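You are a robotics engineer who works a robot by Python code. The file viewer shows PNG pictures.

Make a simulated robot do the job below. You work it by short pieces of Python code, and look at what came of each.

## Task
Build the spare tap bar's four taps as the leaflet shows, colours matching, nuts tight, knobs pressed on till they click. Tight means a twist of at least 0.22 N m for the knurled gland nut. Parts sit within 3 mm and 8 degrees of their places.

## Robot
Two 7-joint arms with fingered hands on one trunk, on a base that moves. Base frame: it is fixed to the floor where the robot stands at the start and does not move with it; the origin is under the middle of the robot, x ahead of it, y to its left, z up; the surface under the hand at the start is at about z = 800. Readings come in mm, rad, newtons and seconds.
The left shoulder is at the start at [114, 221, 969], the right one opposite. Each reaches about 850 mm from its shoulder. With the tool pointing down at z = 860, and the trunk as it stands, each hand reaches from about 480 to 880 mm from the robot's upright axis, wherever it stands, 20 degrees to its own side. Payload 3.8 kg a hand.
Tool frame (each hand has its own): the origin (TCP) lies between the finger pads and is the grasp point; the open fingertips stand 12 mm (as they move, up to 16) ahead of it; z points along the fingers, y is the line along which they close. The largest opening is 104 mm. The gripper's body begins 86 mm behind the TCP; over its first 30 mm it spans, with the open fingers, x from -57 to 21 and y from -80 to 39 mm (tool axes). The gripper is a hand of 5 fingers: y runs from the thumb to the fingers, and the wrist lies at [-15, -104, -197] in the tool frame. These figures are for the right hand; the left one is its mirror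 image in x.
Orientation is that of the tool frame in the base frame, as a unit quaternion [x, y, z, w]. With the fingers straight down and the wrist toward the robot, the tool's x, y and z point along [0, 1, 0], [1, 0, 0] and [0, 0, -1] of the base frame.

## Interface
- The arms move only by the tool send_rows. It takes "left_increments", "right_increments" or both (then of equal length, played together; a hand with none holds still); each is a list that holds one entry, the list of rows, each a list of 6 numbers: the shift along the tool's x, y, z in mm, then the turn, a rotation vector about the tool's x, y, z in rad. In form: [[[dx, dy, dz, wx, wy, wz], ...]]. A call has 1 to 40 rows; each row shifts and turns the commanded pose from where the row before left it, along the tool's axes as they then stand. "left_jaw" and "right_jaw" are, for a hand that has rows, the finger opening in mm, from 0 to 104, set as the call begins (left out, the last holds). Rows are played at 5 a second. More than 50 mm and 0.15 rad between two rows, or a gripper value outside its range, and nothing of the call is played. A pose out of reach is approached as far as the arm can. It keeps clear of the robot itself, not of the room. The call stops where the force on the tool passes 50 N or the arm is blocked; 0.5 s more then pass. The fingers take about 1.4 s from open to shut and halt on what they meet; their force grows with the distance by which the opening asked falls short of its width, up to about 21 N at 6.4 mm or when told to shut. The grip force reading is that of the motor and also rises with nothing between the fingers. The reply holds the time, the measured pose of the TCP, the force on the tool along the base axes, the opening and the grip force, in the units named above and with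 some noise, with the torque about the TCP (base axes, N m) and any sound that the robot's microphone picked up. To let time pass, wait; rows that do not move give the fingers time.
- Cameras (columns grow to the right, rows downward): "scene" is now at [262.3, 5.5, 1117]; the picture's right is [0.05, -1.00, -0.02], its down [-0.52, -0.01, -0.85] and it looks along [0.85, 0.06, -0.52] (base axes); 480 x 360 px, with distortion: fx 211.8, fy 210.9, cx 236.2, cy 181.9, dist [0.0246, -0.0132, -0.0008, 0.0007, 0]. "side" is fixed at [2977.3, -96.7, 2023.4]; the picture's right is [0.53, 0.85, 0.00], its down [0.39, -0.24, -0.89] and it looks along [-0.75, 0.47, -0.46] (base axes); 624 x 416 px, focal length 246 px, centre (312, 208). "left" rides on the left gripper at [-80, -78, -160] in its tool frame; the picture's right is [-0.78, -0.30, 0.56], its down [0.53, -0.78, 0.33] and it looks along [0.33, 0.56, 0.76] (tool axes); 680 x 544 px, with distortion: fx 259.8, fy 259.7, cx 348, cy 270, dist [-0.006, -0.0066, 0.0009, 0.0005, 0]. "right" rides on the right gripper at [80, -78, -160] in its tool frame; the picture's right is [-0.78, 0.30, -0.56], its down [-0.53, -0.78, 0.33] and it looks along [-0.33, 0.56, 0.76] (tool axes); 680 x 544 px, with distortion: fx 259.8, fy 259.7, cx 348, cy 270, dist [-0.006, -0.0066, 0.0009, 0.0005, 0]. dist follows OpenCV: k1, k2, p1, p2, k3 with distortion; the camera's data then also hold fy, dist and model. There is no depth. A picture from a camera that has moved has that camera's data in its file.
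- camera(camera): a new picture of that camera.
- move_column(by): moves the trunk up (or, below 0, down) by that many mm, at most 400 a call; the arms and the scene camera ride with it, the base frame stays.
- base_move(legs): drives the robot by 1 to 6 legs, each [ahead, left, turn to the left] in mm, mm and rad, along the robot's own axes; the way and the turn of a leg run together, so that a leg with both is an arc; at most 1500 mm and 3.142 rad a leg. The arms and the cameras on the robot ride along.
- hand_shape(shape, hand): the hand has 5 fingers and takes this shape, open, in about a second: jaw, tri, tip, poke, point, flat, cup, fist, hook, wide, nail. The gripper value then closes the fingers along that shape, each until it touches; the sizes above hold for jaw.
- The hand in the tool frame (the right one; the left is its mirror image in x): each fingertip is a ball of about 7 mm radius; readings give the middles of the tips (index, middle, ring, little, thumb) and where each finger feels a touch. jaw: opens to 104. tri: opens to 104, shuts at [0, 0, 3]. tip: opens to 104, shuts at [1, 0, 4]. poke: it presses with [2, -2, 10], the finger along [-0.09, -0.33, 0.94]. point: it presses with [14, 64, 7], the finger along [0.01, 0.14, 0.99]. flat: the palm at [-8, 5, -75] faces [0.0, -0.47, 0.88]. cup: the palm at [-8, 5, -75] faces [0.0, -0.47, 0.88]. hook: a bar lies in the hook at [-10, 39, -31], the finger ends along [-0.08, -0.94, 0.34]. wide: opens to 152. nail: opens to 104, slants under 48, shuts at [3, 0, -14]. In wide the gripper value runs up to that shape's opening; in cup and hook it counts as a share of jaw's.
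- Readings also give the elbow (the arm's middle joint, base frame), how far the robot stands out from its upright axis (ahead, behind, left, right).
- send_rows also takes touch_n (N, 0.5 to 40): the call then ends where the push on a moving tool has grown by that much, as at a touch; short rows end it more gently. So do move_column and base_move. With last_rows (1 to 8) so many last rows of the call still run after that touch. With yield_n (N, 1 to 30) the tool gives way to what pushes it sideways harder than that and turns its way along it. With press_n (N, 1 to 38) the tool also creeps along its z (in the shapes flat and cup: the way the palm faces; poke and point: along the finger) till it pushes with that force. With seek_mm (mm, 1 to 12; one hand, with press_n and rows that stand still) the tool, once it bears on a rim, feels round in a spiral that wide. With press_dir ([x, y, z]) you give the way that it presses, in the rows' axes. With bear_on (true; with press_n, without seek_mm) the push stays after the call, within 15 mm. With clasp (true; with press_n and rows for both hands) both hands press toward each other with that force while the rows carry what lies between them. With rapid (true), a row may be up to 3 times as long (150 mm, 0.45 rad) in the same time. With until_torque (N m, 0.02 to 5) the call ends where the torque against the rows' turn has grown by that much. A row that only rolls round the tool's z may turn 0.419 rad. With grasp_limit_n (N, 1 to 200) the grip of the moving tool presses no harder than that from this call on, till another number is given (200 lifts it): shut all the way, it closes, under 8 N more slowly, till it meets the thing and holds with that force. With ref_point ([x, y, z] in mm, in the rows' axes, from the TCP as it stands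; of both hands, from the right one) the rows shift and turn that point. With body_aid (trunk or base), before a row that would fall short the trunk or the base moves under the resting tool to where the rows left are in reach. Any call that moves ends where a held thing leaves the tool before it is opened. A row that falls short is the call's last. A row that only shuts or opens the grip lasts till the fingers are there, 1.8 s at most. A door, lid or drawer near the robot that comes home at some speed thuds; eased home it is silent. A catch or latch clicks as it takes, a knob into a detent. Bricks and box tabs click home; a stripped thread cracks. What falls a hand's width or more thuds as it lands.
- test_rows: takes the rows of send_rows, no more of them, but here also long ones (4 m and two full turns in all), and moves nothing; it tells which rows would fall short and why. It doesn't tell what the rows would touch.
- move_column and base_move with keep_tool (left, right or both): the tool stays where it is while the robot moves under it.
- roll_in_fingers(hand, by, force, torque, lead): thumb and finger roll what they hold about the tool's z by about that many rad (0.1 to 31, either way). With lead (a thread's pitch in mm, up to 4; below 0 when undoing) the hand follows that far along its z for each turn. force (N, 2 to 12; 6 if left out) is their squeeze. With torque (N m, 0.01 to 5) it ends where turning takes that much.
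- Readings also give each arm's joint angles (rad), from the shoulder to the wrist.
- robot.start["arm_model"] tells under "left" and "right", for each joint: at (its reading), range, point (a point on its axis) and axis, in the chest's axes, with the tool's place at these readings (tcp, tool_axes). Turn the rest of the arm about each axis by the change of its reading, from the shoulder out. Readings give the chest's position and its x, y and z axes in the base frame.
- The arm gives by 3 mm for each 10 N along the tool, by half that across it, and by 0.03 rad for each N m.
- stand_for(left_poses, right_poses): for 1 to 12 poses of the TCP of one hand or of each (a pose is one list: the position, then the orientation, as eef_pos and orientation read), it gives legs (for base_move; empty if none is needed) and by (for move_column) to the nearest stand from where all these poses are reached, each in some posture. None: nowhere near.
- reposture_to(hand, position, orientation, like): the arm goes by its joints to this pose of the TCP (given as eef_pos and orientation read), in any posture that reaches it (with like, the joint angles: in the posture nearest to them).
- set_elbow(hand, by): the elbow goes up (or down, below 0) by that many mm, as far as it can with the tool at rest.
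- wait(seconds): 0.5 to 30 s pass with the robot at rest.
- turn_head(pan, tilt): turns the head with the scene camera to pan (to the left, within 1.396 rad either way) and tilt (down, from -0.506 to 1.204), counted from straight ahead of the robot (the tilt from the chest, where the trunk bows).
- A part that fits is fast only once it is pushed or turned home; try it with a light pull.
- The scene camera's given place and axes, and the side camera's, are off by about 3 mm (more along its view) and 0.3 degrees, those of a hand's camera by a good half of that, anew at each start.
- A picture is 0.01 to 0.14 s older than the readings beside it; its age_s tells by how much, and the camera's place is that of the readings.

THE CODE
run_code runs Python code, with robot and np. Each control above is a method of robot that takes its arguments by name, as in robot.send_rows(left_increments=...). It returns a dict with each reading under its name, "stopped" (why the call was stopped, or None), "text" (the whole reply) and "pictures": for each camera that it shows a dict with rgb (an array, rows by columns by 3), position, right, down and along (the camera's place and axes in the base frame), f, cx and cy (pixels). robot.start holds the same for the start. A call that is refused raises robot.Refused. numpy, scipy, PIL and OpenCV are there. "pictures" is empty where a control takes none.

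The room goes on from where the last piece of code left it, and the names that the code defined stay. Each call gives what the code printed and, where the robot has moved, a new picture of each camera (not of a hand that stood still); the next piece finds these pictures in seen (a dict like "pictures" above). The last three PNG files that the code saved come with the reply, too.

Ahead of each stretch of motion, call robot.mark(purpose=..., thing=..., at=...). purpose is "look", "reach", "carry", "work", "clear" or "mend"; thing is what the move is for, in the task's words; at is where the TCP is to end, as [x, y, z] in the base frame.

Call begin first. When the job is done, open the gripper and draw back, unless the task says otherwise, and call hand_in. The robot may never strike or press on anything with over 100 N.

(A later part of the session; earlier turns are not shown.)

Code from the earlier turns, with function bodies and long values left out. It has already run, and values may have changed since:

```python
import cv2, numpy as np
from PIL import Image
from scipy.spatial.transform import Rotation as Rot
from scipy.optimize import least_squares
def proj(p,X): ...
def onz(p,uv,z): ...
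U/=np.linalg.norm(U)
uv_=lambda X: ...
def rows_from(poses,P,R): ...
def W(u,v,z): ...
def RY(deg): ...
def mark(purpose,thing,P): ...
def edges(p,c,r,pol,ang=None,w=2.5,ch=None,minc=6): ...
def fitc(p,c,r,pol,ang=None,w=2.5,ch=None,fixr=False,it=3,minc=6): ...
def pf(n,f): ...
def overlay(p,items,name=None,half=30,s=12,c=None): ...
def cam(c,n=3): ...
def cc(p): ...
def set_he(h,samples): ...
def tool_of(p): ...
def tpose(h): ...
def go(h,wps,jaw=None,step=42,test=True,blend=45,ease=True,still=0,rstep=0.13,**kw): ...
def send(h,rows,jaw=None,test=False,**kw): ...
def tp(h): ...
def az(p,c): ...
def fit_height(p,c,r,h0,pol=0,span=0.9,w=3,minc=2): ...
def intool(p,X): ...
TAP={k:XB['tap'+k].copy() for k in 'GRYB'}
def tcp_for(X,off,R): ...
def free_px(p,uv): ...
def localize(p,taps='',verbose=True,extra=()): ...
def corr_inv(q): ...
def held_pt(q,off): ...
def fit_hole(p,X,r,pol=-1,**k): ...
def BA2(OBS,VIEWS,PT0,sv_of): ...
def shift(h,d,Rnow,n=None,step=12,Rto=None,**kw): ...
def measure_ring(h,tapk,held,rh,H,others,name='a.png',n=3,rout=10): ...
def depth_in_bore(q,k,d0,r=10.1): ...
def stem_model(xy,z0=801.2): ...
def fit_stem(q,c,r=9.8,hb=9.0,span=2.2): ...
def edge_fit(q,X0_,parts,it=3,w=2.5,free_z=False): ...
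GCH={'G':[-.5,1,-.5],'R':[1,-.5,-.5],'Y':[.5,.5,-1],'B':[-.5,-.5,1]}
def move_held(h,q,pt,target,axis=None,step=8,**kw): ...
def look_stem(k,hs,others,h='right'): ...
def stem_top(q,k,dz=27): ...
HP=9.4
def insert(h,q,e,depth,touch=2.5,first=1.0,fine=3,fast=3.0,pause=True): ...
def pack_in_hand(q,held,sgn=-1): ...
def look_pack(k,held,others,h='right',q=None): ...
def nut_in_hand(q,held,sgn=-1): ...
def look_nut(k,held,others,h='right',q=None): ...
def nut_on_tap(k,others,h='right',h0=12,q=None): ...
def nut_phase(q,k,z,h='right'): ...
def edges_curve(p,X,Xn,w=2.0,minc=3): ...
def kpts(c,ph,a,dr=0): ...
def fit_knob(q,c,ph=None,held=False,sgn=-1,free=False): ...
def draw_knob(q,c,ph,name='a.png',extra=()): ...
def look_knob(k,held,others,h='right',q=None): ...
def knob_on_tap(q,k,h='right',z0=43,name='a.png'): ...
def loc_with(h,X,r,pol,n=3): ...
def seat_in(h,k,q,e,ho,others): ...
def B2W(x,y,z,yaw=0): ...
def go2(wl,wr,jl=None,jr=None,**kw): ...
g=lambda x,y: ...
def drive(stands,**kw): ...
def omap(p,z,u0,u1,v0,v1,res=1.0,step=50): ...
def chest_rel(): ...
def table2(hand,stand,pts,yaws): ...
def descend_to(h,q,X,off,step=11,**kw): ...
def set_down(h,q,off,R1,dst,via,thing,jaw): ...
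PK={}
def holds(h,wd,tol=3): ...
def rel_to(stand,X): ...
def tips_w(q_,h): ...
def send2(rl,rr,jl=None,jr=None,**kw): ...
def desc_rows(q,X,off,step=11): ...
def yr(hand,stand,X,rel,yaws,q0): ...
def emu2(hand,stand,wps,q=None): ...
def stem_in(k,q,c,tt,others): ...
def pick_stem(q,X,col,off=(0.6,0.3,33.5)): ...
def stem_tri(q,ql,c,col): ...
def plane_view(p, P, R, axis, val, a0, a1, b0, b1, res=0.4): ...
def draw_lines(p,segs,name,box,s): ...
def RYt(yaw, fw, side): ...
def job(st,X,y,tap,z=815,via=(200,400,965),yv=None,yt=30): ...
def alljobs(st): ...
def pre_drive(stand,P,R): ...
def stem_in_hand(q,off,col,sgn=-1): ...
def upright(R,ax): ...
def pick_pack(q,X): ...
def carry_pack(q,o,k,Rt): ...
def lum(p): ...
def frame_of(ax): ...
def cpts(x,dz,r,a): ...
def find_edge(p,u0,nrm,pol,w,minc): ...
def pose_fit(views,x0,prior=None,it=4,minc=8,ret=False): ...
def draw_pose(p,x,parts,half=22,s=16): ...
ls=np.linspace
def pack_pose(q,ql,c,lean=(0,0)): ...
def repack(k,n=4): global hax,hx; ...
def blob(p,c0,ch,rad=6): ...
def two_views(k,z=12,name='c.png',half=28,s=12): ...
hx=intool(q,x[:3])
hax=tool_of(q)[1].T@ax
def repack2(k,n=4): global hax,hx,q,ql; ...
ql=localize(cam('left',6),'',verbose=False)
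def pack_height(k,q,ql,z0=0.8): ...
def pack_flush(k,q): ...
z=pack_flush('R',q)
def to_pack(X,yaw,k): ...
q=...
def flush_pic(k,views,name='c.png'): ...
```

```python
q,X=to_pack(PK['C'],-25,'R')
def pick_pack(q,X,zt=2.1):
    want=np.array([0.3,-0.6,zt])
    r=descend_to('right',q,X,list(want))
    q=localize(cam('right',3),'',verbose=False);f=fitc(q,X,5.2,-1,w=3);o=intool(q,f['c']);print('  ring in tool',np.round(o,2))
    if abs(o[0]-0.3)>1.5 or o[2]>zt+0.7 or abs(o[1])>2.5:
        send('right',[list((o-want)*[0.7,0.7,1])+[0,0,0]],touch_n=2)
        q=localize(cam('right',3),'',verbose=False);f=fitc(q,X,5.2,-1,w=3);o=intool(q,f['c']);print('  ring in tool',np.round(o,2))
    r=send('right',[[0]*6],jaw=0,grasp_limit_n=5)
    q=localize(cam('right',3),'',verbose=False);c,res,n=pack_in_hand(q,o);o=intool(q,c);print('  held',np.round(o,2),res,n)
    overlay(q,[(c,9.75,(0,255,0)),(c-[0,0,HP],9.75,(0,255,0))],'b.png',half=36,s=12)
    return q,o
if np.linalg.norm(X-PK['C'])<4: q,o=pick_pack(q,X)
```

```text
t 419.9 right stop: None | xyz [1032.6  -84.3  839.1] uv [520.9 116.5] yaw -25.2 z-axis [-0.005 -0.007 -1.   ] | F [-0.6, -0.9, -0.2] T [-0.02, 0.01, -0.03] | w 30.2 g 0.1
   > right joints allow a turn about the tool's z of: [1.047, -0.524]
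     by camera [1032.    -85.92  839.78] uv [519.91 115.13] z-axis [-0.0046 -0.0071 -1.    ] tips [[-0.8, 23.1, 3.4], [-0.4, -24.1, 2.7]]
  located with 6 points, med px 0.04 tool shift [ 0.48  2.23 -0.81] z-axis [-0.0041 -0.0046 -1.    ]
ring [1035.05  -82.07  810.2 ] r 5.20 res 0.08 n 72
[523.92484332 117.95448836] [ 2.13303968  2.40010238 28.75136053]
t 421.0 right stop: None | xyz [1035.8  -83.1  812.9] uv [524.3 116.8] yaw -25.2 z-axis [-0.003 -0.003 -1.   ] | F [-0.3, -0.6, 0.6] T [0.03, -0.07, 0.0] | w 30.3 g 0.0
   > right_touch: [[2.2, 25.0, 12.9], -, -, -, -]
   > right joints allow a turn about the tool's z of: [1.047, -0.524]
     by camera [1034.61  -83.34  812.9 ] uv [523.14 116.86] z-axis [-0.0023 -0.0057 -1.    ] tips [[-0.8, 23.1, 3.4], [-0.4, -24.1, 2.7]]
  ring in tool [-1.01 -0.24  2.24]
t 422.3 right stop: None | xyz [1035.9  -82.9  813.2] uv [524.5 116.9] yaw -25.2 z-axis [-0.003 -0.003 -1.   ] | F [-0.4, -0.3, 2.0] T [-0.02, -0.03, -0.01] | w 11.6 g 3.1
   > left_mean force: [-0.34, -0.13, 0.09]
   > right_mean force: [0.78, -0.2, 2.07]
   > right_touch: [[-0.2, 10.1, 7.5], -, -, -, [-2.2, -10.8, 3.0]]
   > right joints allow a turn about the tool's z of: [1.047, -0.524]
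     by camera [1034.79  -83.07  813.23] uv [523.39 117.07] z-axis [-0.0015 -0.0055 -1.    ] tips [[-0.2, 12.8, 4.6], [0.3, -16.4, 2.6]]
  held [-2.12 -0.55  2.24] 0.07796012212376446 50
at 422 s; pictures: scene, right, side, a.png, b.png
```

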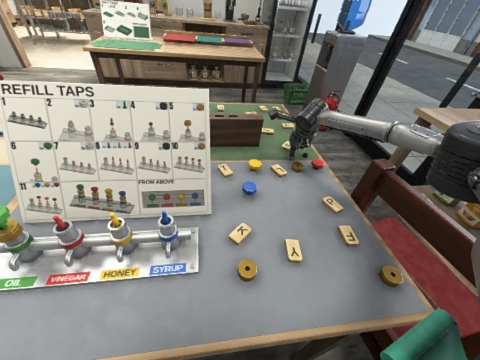

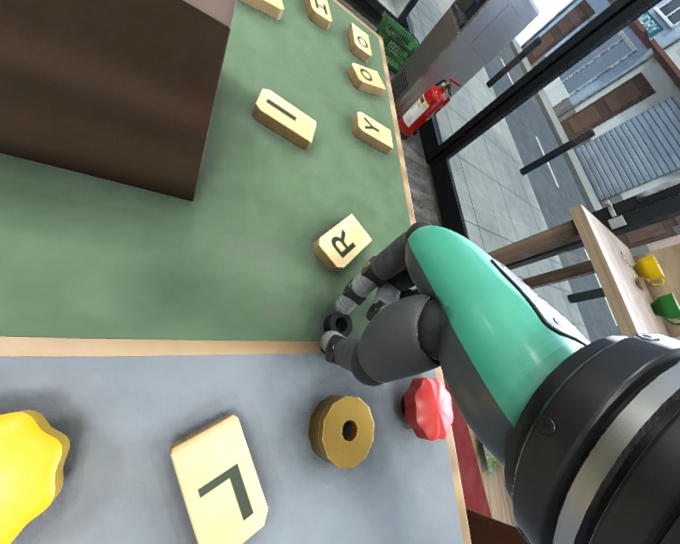

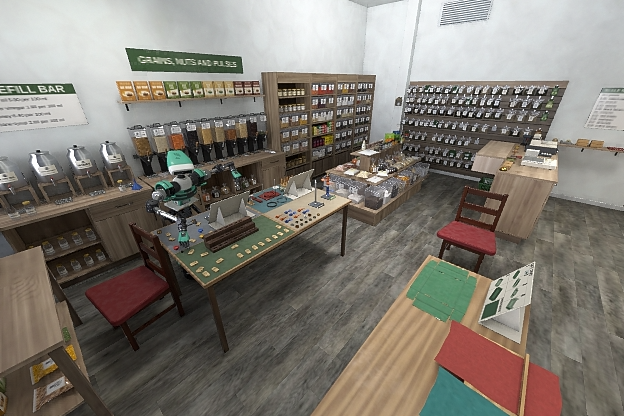

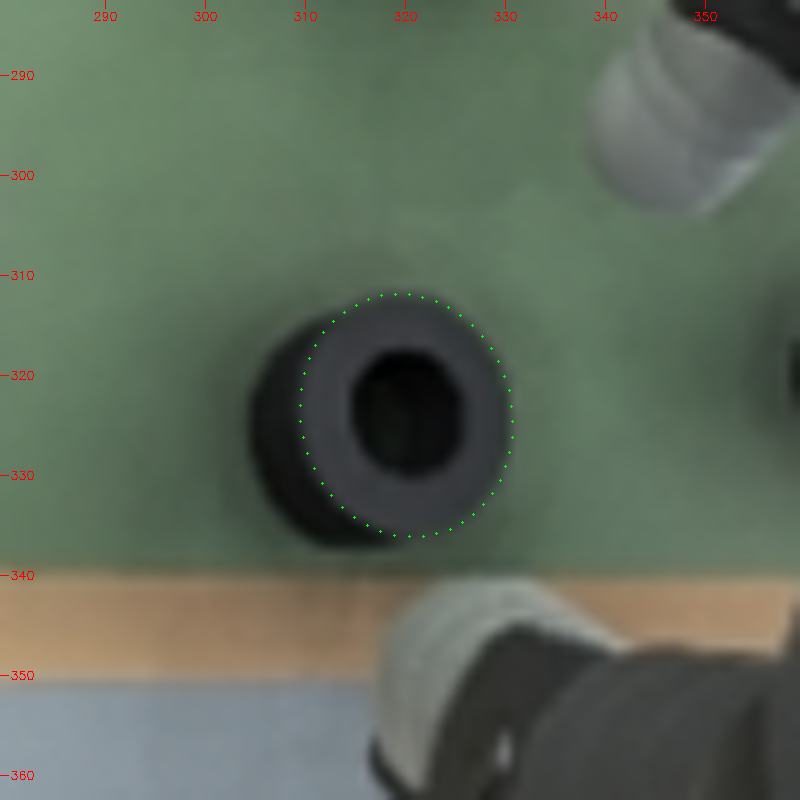

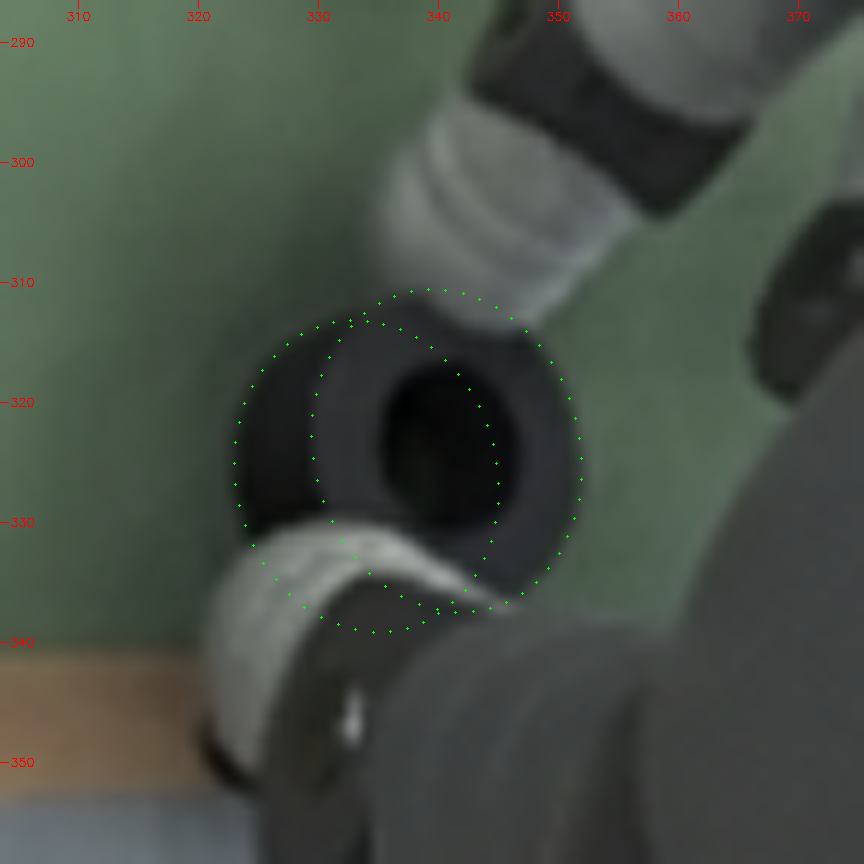

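```python
c=held_pt(q,o);mark('mend','black packing ring',c+[0,0,2])
r=send('right',[[0]*6,[0]*6,[-2.0,0,-0.3,0,0,0]],jaw=26)
q=localize(cam('right',3),'',verbose=False);f=fitc(q,c,5.2,-1,w=3);o=intool(q,f['c']);print('  ring in tool',np.round(o,2))
if abs(o[0]-0.3)<1.0:
    r=send('right',[[0]*6],jaw=0,grasp_limit_n=5)
    q=localize(cam('right',3),'',verbose=False);c,res,n=pack_in_hand(q,o);o=intool(q,c);print('  held',np.round(o,2),res,n)
    overlay(q,[(c,9.75,(0,255,0)),(c-[0,0,HP],9.75,(0,255,0))],'b.png',half=36,s=12)
```

```text
t 424.2 right stop: None | xyz [1035.7  -84.1  812.1] uv [524.  115.8] yaw -25.2 z-axis [-0.006 -0.002 -1.   ] | F [-0.8, 0.2, 0.1] T [-0.01, -0.01, -0.01] | w 25.8 g 0.1
   > right_touch: [[0.0, 12.0, 3.6], -, -, -, [-0.4, -8.0, 2.0]]
   > right joints allow a turn about the tool's z of: [1.047, -0.524]
     by camera [1034.09  -85.41  813.85] uv [522.06 115.03] z-axis [-0.0036 -0.005  -1.    ] tips [[1.0, 17.9, 2.4], [0.1, -15.1, 1.9]]
  ring in tool [-0.11  0.06  2.22]
t 425.4 right stop: None | xyz [1035.8  -83.9  812.4] uv [524.1 116. ] yaw -25.2 z-axis [-0.006 -0.002 -1.   ] | F [-0.1, 0.6, 0.8] T [0.01, 0.01, 0.02] | w 10.8 g 4.9
   > left_mean force: [0.1, -0.02, 0.13]
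   > right_mean force: [-0.05, 0.09, 0.8]
   > right_touch: [[1.3, 10.0, 5.0], -, -, -, [-1.1, -9.9, 4.0]]
   > right joints allow a turn about the tool's z of: [1.047, -0.524]
     by camera [1034.07  -85.19  814.17] uv [522.1  115.24] z-axis [-0.0031 -0.0049 -1.    ] tips [[1.1, 14.4, 3.8], [0.4, -14.9, 3.9]]
  held [0.77 0.37 2.22] 0.08349726139425595 52
at 425 s; pictures: scene, side, b.png
```

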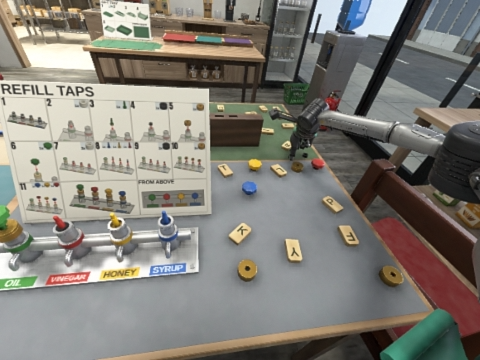

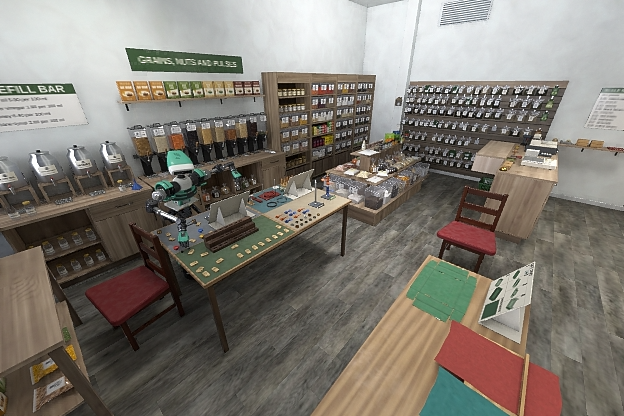

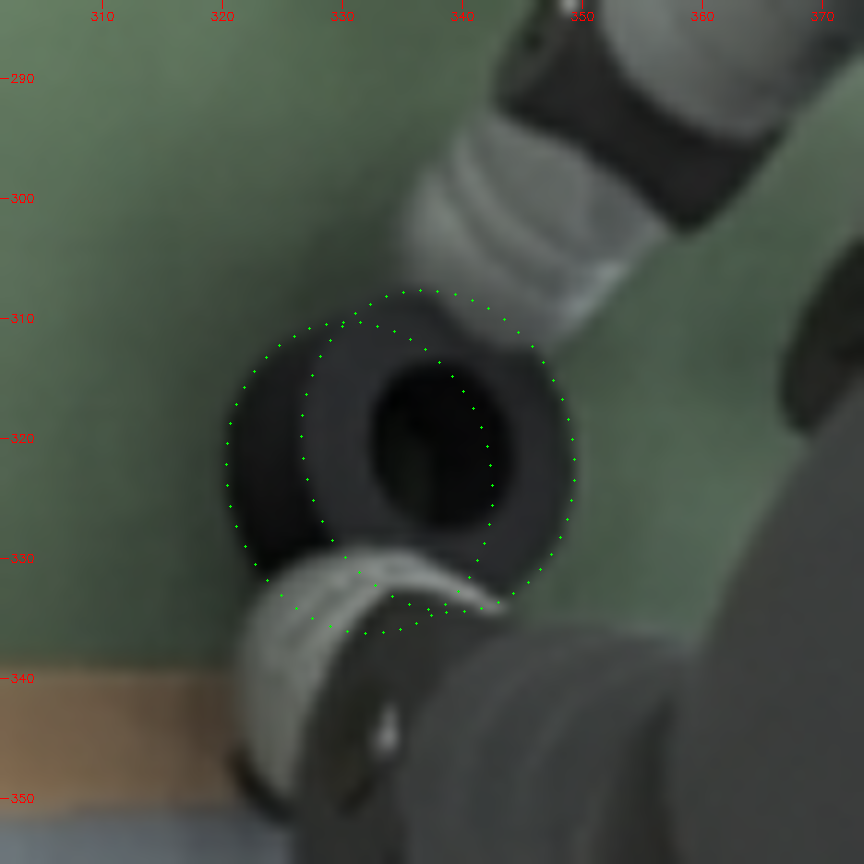

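```python
def carry_pack(q,o,k,Rt):
    global hx,hax
    P,R=tpose('right');Pg=tcp_for(TAP[k]+[0,0,34+HP],o,Rt);mark('carry','black packing ring',Pg)
    v=uv_(TAP[k])[1]
    w=[(P+np.r_[-8*U,60],R),(W(320,290,935),RY(0)),(W(205,430,968),RY(18))]
    if v>560:w.append((W(199,v-40,968),Rt))
    w+=[(Pg+[0,0,22],Rt),(Pg,Rt)]
    go('right',w)
    q=localize(cam('right',5),'',verbose=False);ql=localize(cam('left',5),'',verbose=False)
    c,res,n=pack_in_hand(q,o);print('  one view',np.round(intool(q,c),2))
    x,ax=pack_pose(q,ql,c);x,ax=pack_pose(q,ql,x[:3],x[3:]);e=x[:3]-HP*ax-TAP[k];print('  underside - mouth',np.round(e,2))
    hx=intool(q,x[:3]);hax=tool_of(q)[1].T@ax
    return q,ql,x,ax,e
q,ql,x,ax,e=carry_pack(q,o,'Y',RY(30))
```

```text
t 429.5 right stop: None | xyz [589.9 290.5 932.7] uv [202.5 601.4] yaw 30.0 z-axis [-0.006  0.002 -1.   ] | F [0.1, -0.3, 0.6] T [0.0, 0.02, 0.0] | w 10.4 g 4.4
   > right_touch: [[1.3, 9.6, 4.5], -, -, -, [-0.9, -9.2, 3.9]]
   > right joints allow a turn about the tool's z of: [5.585, -0.873]
     by camera [588.54 288.31 932.71] uv [200.62 599.65] z-axis [-0.0046  0.0019 -1.    ] tips [[-0.2, 13.7, 4.3], [0.4, -14.9, 3.9]]
  one view [0.86 0.65 2.22]
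  ring top in tool [0.53 0.85 3.22] lean deg [-2.  -0.4] axis in tool [ 0.026 -0.032 -0.999] res 0.08 90
  ring top in tool [0.53 0.82 3.23] lean deg [-2.3 -0.7] axis in tool [ 0.027 -0.039 -0.999] res 0.08 90
  underside - mouth [ 3.    1.98 31.92]
at 430 s; pictures: scene, right, side, c.png
```

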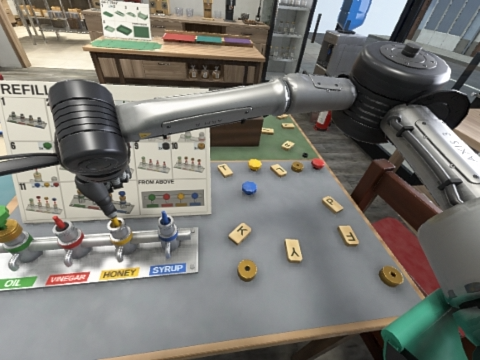

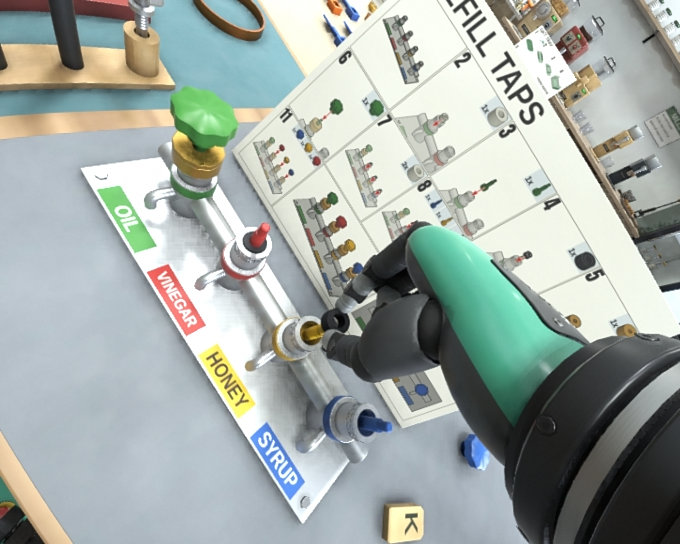

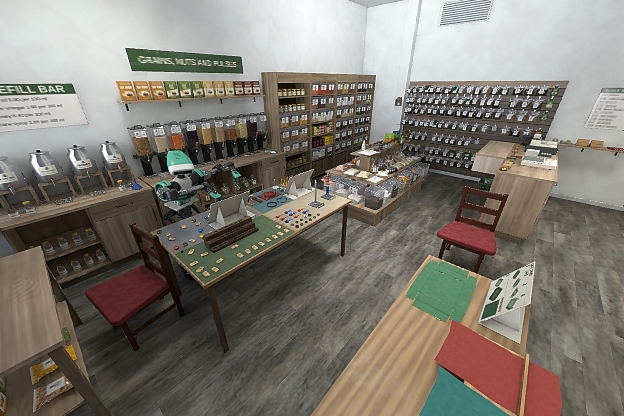

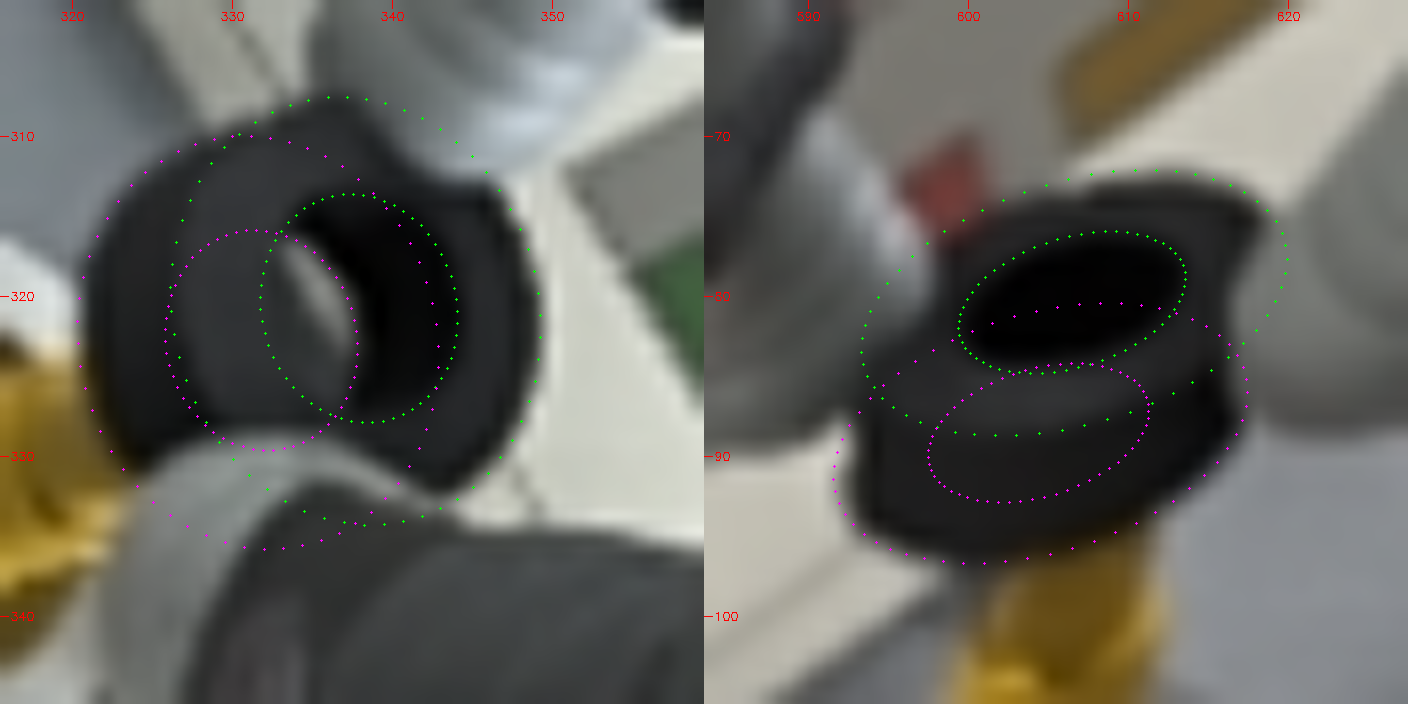

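```python
def ring_over_tip(k,q,x,ax,e,aim=(0.4,0)):
    P,R=tool_of(q);w=np.cross(ax,[0,0,1.])*0.5;Rd=Rot.from_rotvec(w).as_matrix();b=x[:3]-HP*ax
    poses=[];tg=TAP[k]+[aim[0],aim[1],0]
    poses.append((np.r_[tg[:2],TAP[k][2]+min(e[2],31)]+Rd@(P-b),Rd@R))
    z=min(e[2],31)
    poses.append((poses[0][0]-[0,0,1.0],Rd@R))
    for zz in np.linspace(z-1,19.0,5)[1:]:poses.append((np.r_[tg[:2],TAP[k][2]+zz]+Rd@(P-b),Rd@R))
    return send('right',rows_from(poses,P,R),touch_n=2)
def tip_vs_hole(k,n=5):
    global q,ql
    q=localize(cam('right',n),'',verbose=False);ql=localize(cam('left',n),'',verbose=False)
    c,res,m=pack_in_hand(q,hx);e=c-[0,0,HP]-TAP[k]
    a0=proj(q,TAP[k]+[0,0,27.8]);im=q['rgb'].astype(float);sat=im.max(2)-im.min(2)
    tt=fitc(q,TAP[k]+[0,0,27.8],3.6,1,w=2.5,ch=GCH[k],minc=2,fixr=True,ang=ls(0,6.28,40))
    print('  underside - mouth',np.round(e,2),'in tool',np.round(intool(q,c),2),'| tip - axis',np.round(tt['c']-TAP[k],2),'res %.2f'%tt['res'],tt['n'])
    Image.fromarray(np.hstack([overlay(p,[(c,9.75,(0,255,0)),(c,5.2,(0,255,0)),(tt['c'],3.4,(0,255,255))],half=22,s=16) for p in (q,ql)])).save('c.png')
    return e,tt['c']-TAP[k]
r=ring_over_tip('Y',q,x,ax,e)
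e,tp_=tip_vs_hole('Y')
```

```text
t 431.0 right stop: None | xyz [586.8 289.3 920. ] uv [199.2 601.1] yaw 29.9 z-axis [-0.022  0.    -1.   ] | F [-0.2, 0.8, 0.0] T [-0.02, 0.01, 0.01] | w 10.4 g 5.0
   > right_touch: [[1.2, 10.2, 4.2], -, -, -, [-1.3, -9.5, 4.9]]
   > right joints allow a turn about the tool's z of: [5.585, -0.873]
     by camera [587.64 288.29 920.84] uv [199.75 599.88] z-axis [-2.260e-02  3.000e-04 -9.997e-01] tips [[-0.2, 13.7, 4.3], [0.4, -14.9, 3.9]]
  underside - mouth [ 0.8   0.42 19.47] in tool [0.41 1.16 3.23] | tip - axis [ 1.17 -0.16 27.8 ] res 0.20 40
at 431 s; pictures: scene, right, side, c.png
```

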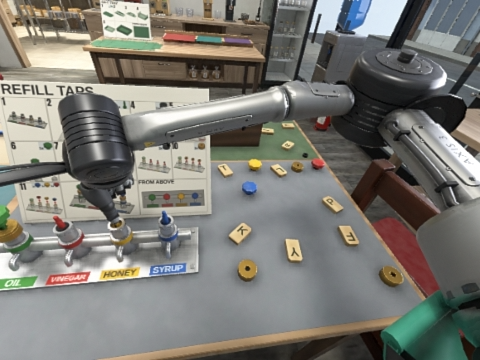

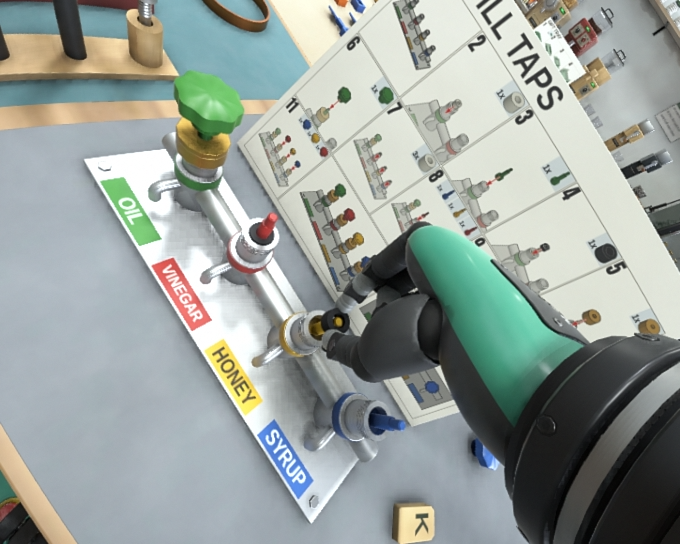

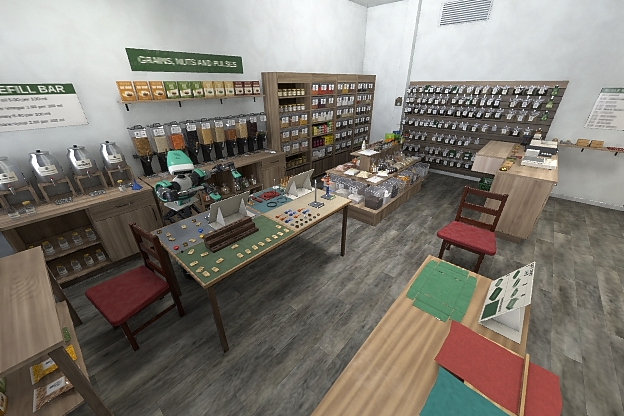

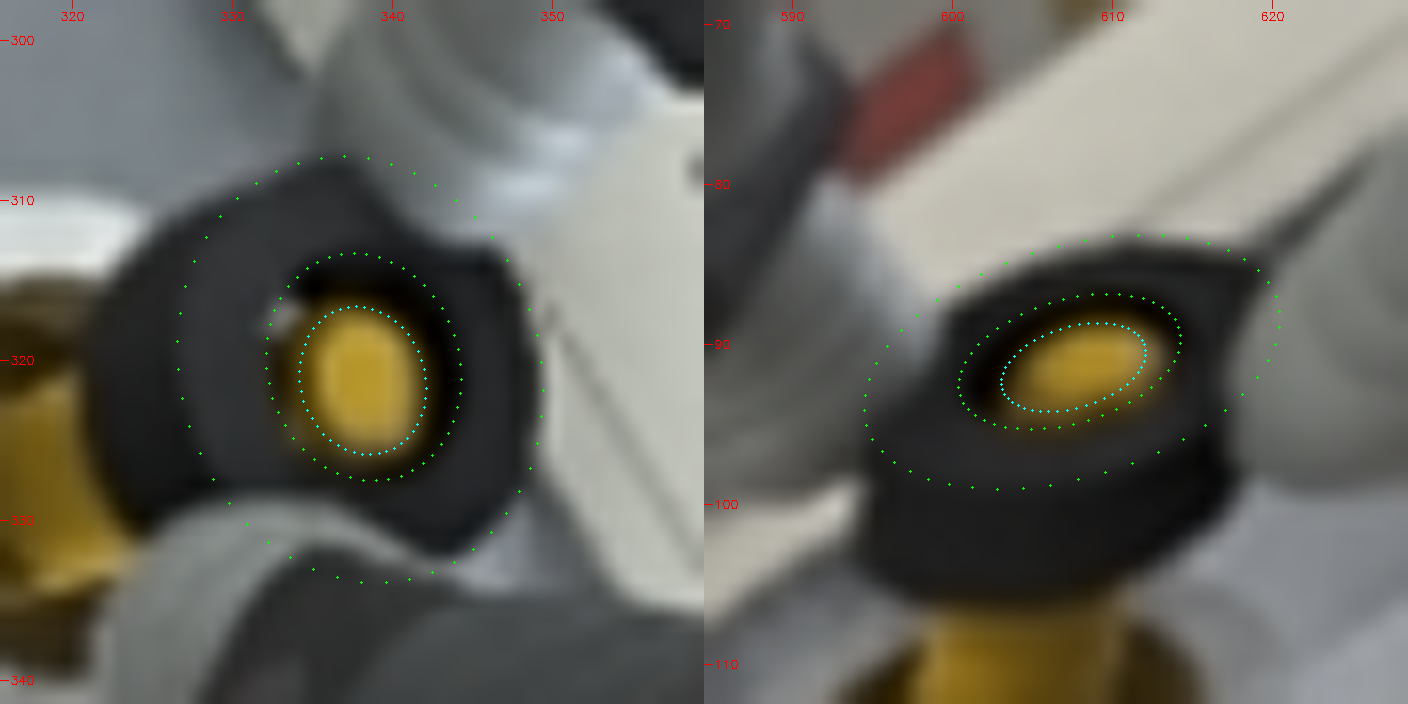

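```python
def ring_down(k,e,tip):
    R=tool_of(q)[1];d=np.r_[np.array(tip)*0.8-e[:2],-0.8];z=e[2]-0.8
    rows=[list(R.T@d)+[0,0,0]]+[list(R.T@[0,0,-1.2])+[0,0,0]]*4;z-=4.8
    back=-np.array(tip)*0.7
    rows+=[list(R.T@np.r_[back/5,-(z-2.0)/5])+[0,0,0]]*5
    return send('right',rows,touch_n=2.5)
r=ring_down('Y',e,(0.6,-0.2))
x,ax,e=repack2('Y')
```

```text
t 433.4 right stop: None | xyz [587.4 287.2 903. ] uv [199.2 598.9] yaw 29.9 z-axis [-0.022  0.    -1.   ] | F [0.3, -1.1, 0.1] T [0.01, 0.03, -0.01] | w 10.4 g 5.2
   > right_touch: [[1.3, 10.1, 4.6], -, -, -, [-1.0, -9.1, 4.3]]
   > right joints allow a turn about the tool's z of: [5.585, -0.873]
     by camera [586.05 286.78 902.67] uv [197.79 598.89] z-axis [-0.0232  0.     -0.9997] tips [[-0.2, 13.7, 4.3], [0.7, -14.6, 2.8]]
  ring top in tool [-0.05 -0.02  3.98] lean [-4.5 -6. ] res 0.31 48 | underside - mouth [ 0.3  -0.83  1.57]
at 433 s; pictures: scene, right, side, c.png
```

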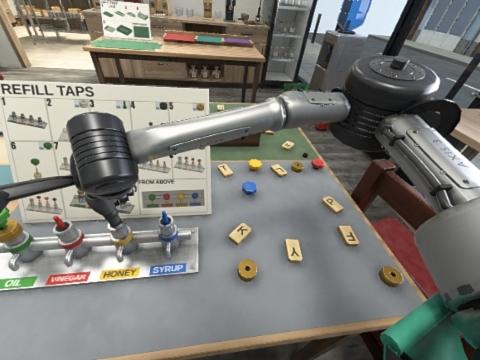

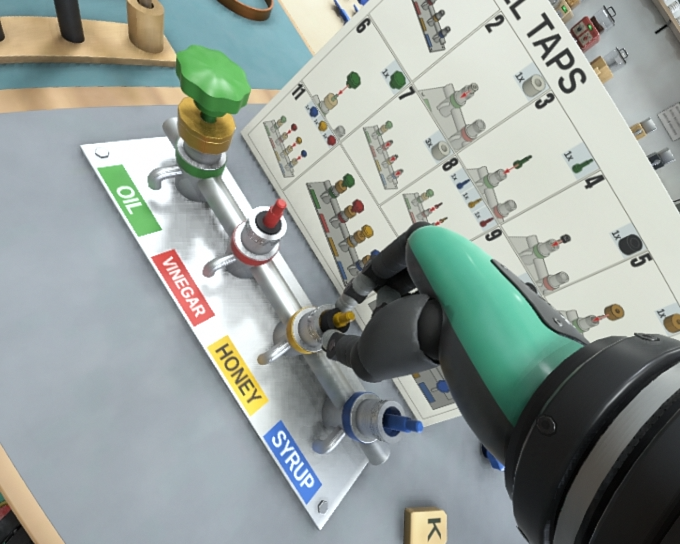

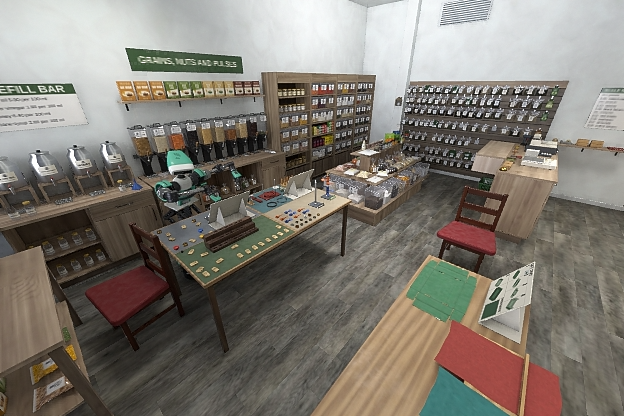

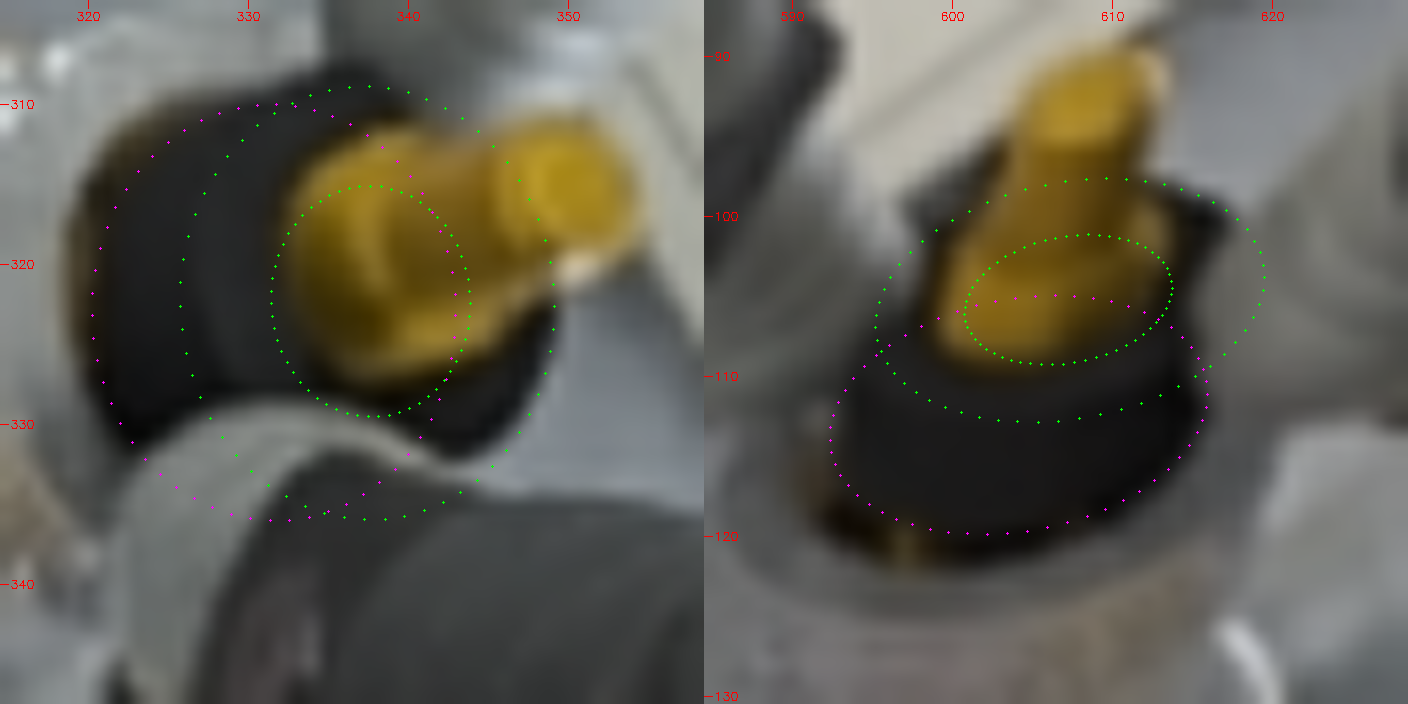

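```python
c1=held_pt(q,[0.41,1.16,3.23]);c2,res,n=pack_in_hand(q,[0.41,1.16,3.23]);print(c1-TAP['Y']-[0,0,HP],c2-TAP['Y']-[0,0,HP],res,n)
e=(c1+c2)/2-TAP['Y']-[0,0,HP];R=tool_of(q)[1]
rows=[list(R.T@np.r_[-e[:2]*0.9,-0.3])+[0,0,0],[0]*6]+[list(R.T@[0,0,-1.0])+[0,0,0]]*5
r=send('right',rows,touch_n=2.5)
q=localize(cam('right',4),'',verbose=False);ql=localize(cam('left',4),'',verbose=False)
print(held_pt(q,[0.41,1.16,3.23])-TAP['Y']-[0,0,HP]);two_views('Y',z=8)
```

```text
[ 0.06499886 -0.64083389  2.23291819] [ 0.16653477 -0.49024599  2.23291819] 0.08680652563738889 31
t 435.6 right stop: stopped in row 7 (right hand): the force on the tool changed by as much as was asked; the commanded pose now lies on the row's line, as far along as the tool got | xyz [586.3 288.  899.6] uv [198.4 600. ] yaw 29.9 z-axis [-0.022  0.    -1.   ] | F [0.4, -1.3, 0.8] T [-0.03, 0.03, 0.0] | w 11.0 g 4.9
   > right_touch: [[2.1, 9.5, 4.5], -, -, -, [-1.4, -8.4, 4.3]]
   > right joints allow a turn about the tool's z of: [5.585, -0.873]
   > stopped in row 7 (right hand): the force on the tool changed by as much as was asked; the commanded pose now lies on the row's line, as far along as the tool got
     by camera [586.11 287.14 899.45] uv [197.95 599.21] z-axis [-2.160e-02 -6.000e-04 -9.998e-01] tips [[-0.2, 13.7, 4.3], [0.7, -14.6, 2.8]]
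[-0.18756874  0.24412467 -1.20242858]
at 436 s; pictures: scene, right, side, c.png
```

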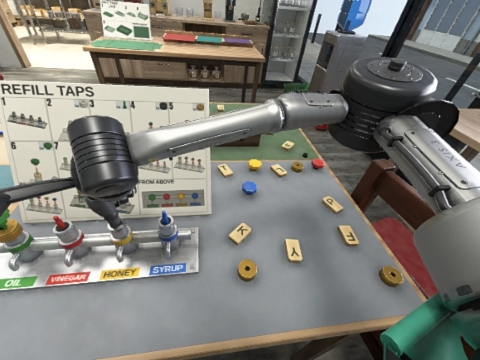

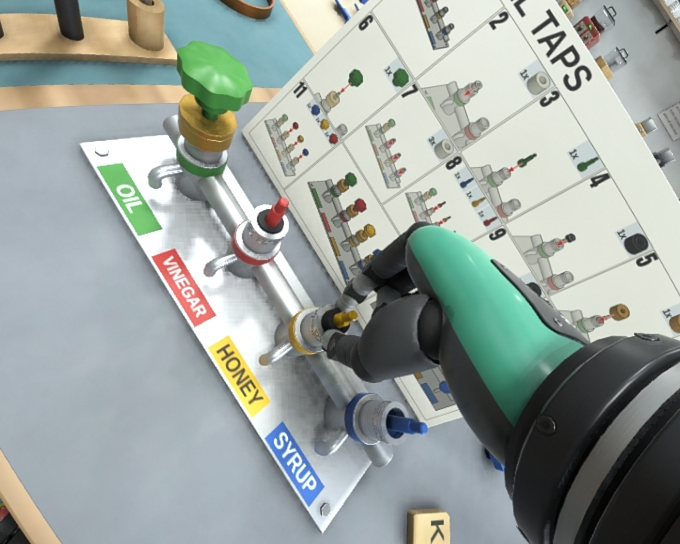

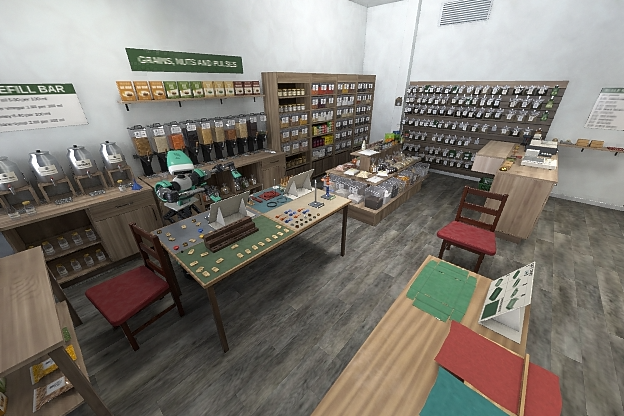

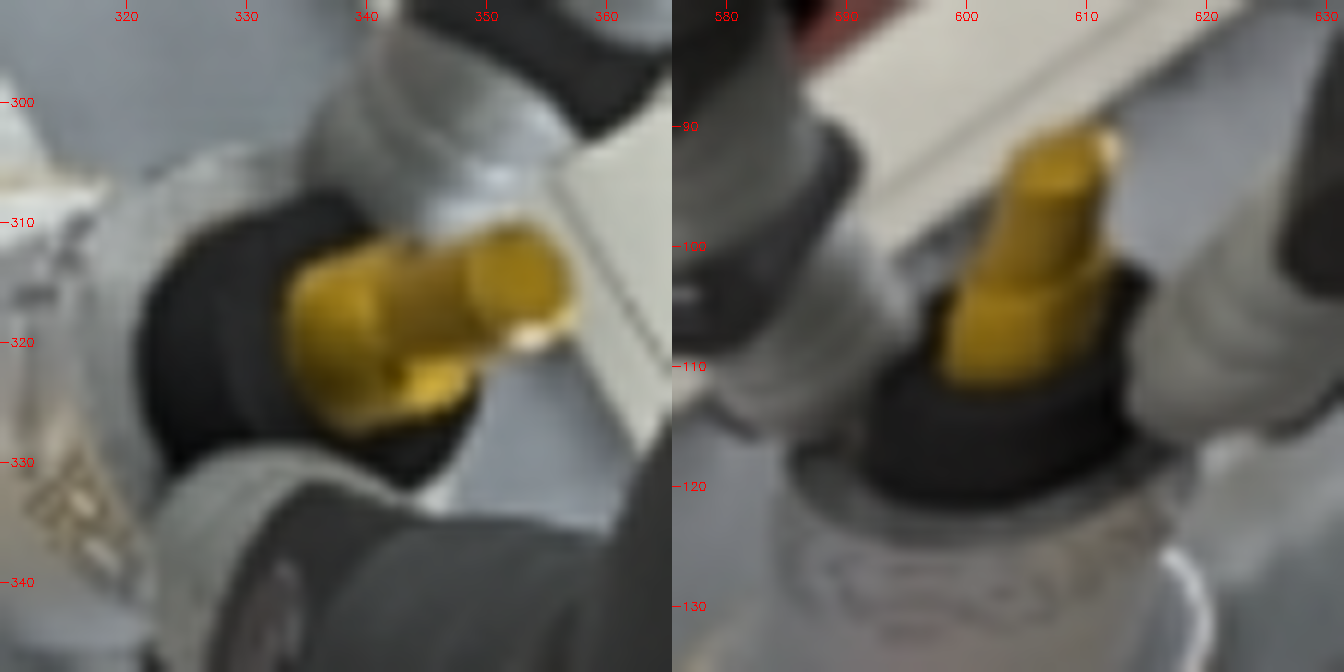

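```python
mark('clear','black packing ring',tpose('right')[0])
r=send('right',[[0]*6],jaw=32)
ql=localize(cam('left',4),'',verbose=False);q=localize(cam('right',4),'',verbose=False)
flush_pic('Y',(q,ql));print('blue tip',stem_top(q,'B',28)-TAP['B'])
```

```text
t 437.1 right stop: None | xyz [586.3 288.2 899.1] uv [198.4 600.2] yaw 29.9 z-axis [-0.022  0.    -1.   ] | F [1.1, -0.4, -0.6] T [0.0, -0.01, -0.01] | w 33.7 g 0.1
   > left_mean force: [0.11, 0.21, -0.01]
   > right_mean force: [0.06, -0.03, 0.93]
   > right joints allow a turn about the tool's z of: [5.585, -0.873]
     by camera [586.1  287.34 898.94] uv [198.  599.4] z-axis [-2.170e-02 -7.000e-04 -9.998e-01] tips [[0.2, 24.1, 3.9], [-0.6, -24.5, 3.2]]
blue tip [-0.05277677 -0.37342323 28.        ]
at 437 s; pictures: scene, right, side, c.png
```

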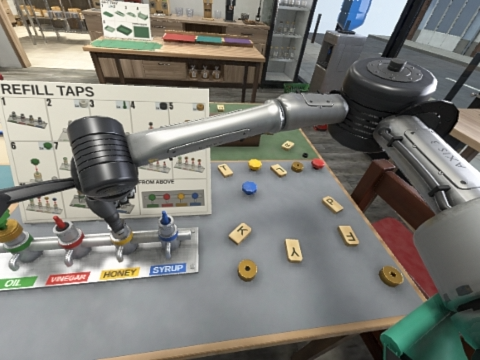

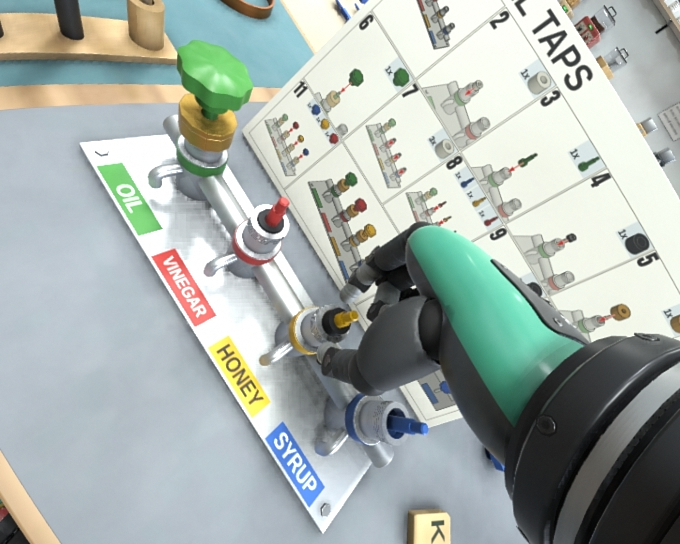

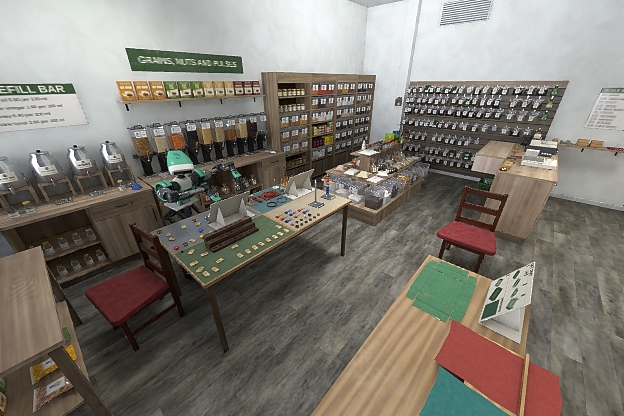

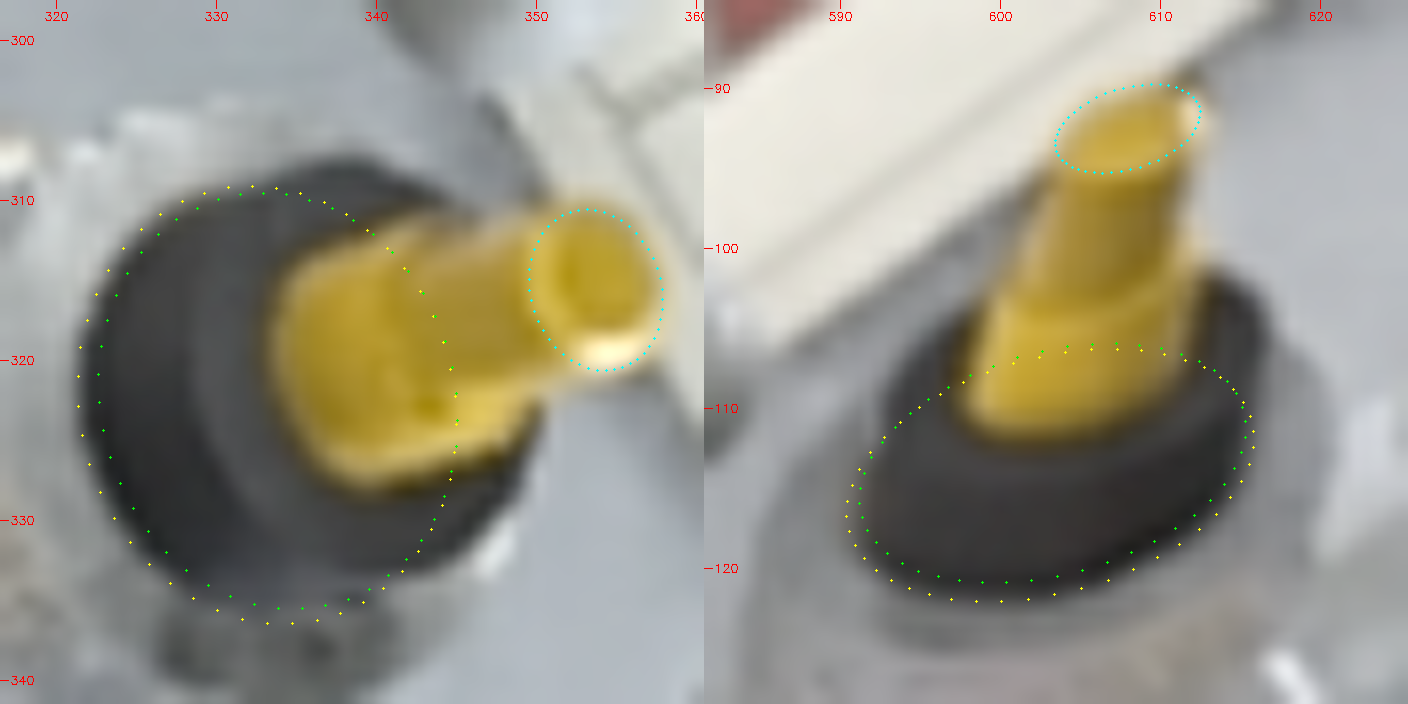

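```python
def ring_nudge(k):
    global q,ql
    P,R=tool_of(q);mark('work','black packing ring',TAP[k]+[0,0,12])
    tg=tcp_for(TAP[k]+[0,0,16],[0.3,-0.5,3.2],R)
    send('right',[list(R.T@(tg-P))+[0,0,0]])
    send('right',[[0]*6],jaw=13)
    ql=localize(cam('left',4),'',verbose=False);q=localize(cam('right',4),'',verbose=False)
    print([np.round(tool_of(q)[1].T@(X-TAP[k]),1) for X in tips_w(q,'right')]);flush_pic(k,(q,ql))
ring_nudge('Y')
```

```text
t 437.8 right stop: None | xyz [586.3 290.  907.9] uv [198.9 601.9] yaw 29.9 z-axis [-0.022  0.    -1.   ] | F [-0.3, 0.7, 0.1] T [-0.01, -0.02, -0.01] | w 32.8 g 0.1
   > right joints allow a turn about the tool's z of: [5.585, -0.873]
     by camera [588.05 288.74 908.04] uv [200.26 600.2 ] z-axis [-0.0207  0.0015 -0.9998] tips [[0.4, 22.9, 3.9], [-0.2, -23.9, 2.9]]
t 438.9 right stop: None | xyz [586.3 289.8 907.5] uv [198.9 601.7] yaw 29.9 z-axis [-0.022  0.    -1.   ] | F [0.1, 0.4, -0.1] T [-0.01, 0.01, 0.02] | w 13.5 g 0.1
   > left_mean force: [0.18, 0.31, -0.24]
   > right_mean force: [0.07, -0.16, -0.19]
   > right joints allow a turn about the tool's z of: [5.585, -0.873]
     by camera [588.08 288.43 907.6 ] uv [200.21 599.88] z-axis [-2.110e-02  9.000e-04 -9.998e-01] tips [[1.1, 13.3, 3.6], [0.1, -14.5, 3.5]]
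[array([  1.5,  13.5, -15.6]), array([  0.5, -14.3, -15.7])]
at 439 s; pictures: scene, right, side, c.png
```

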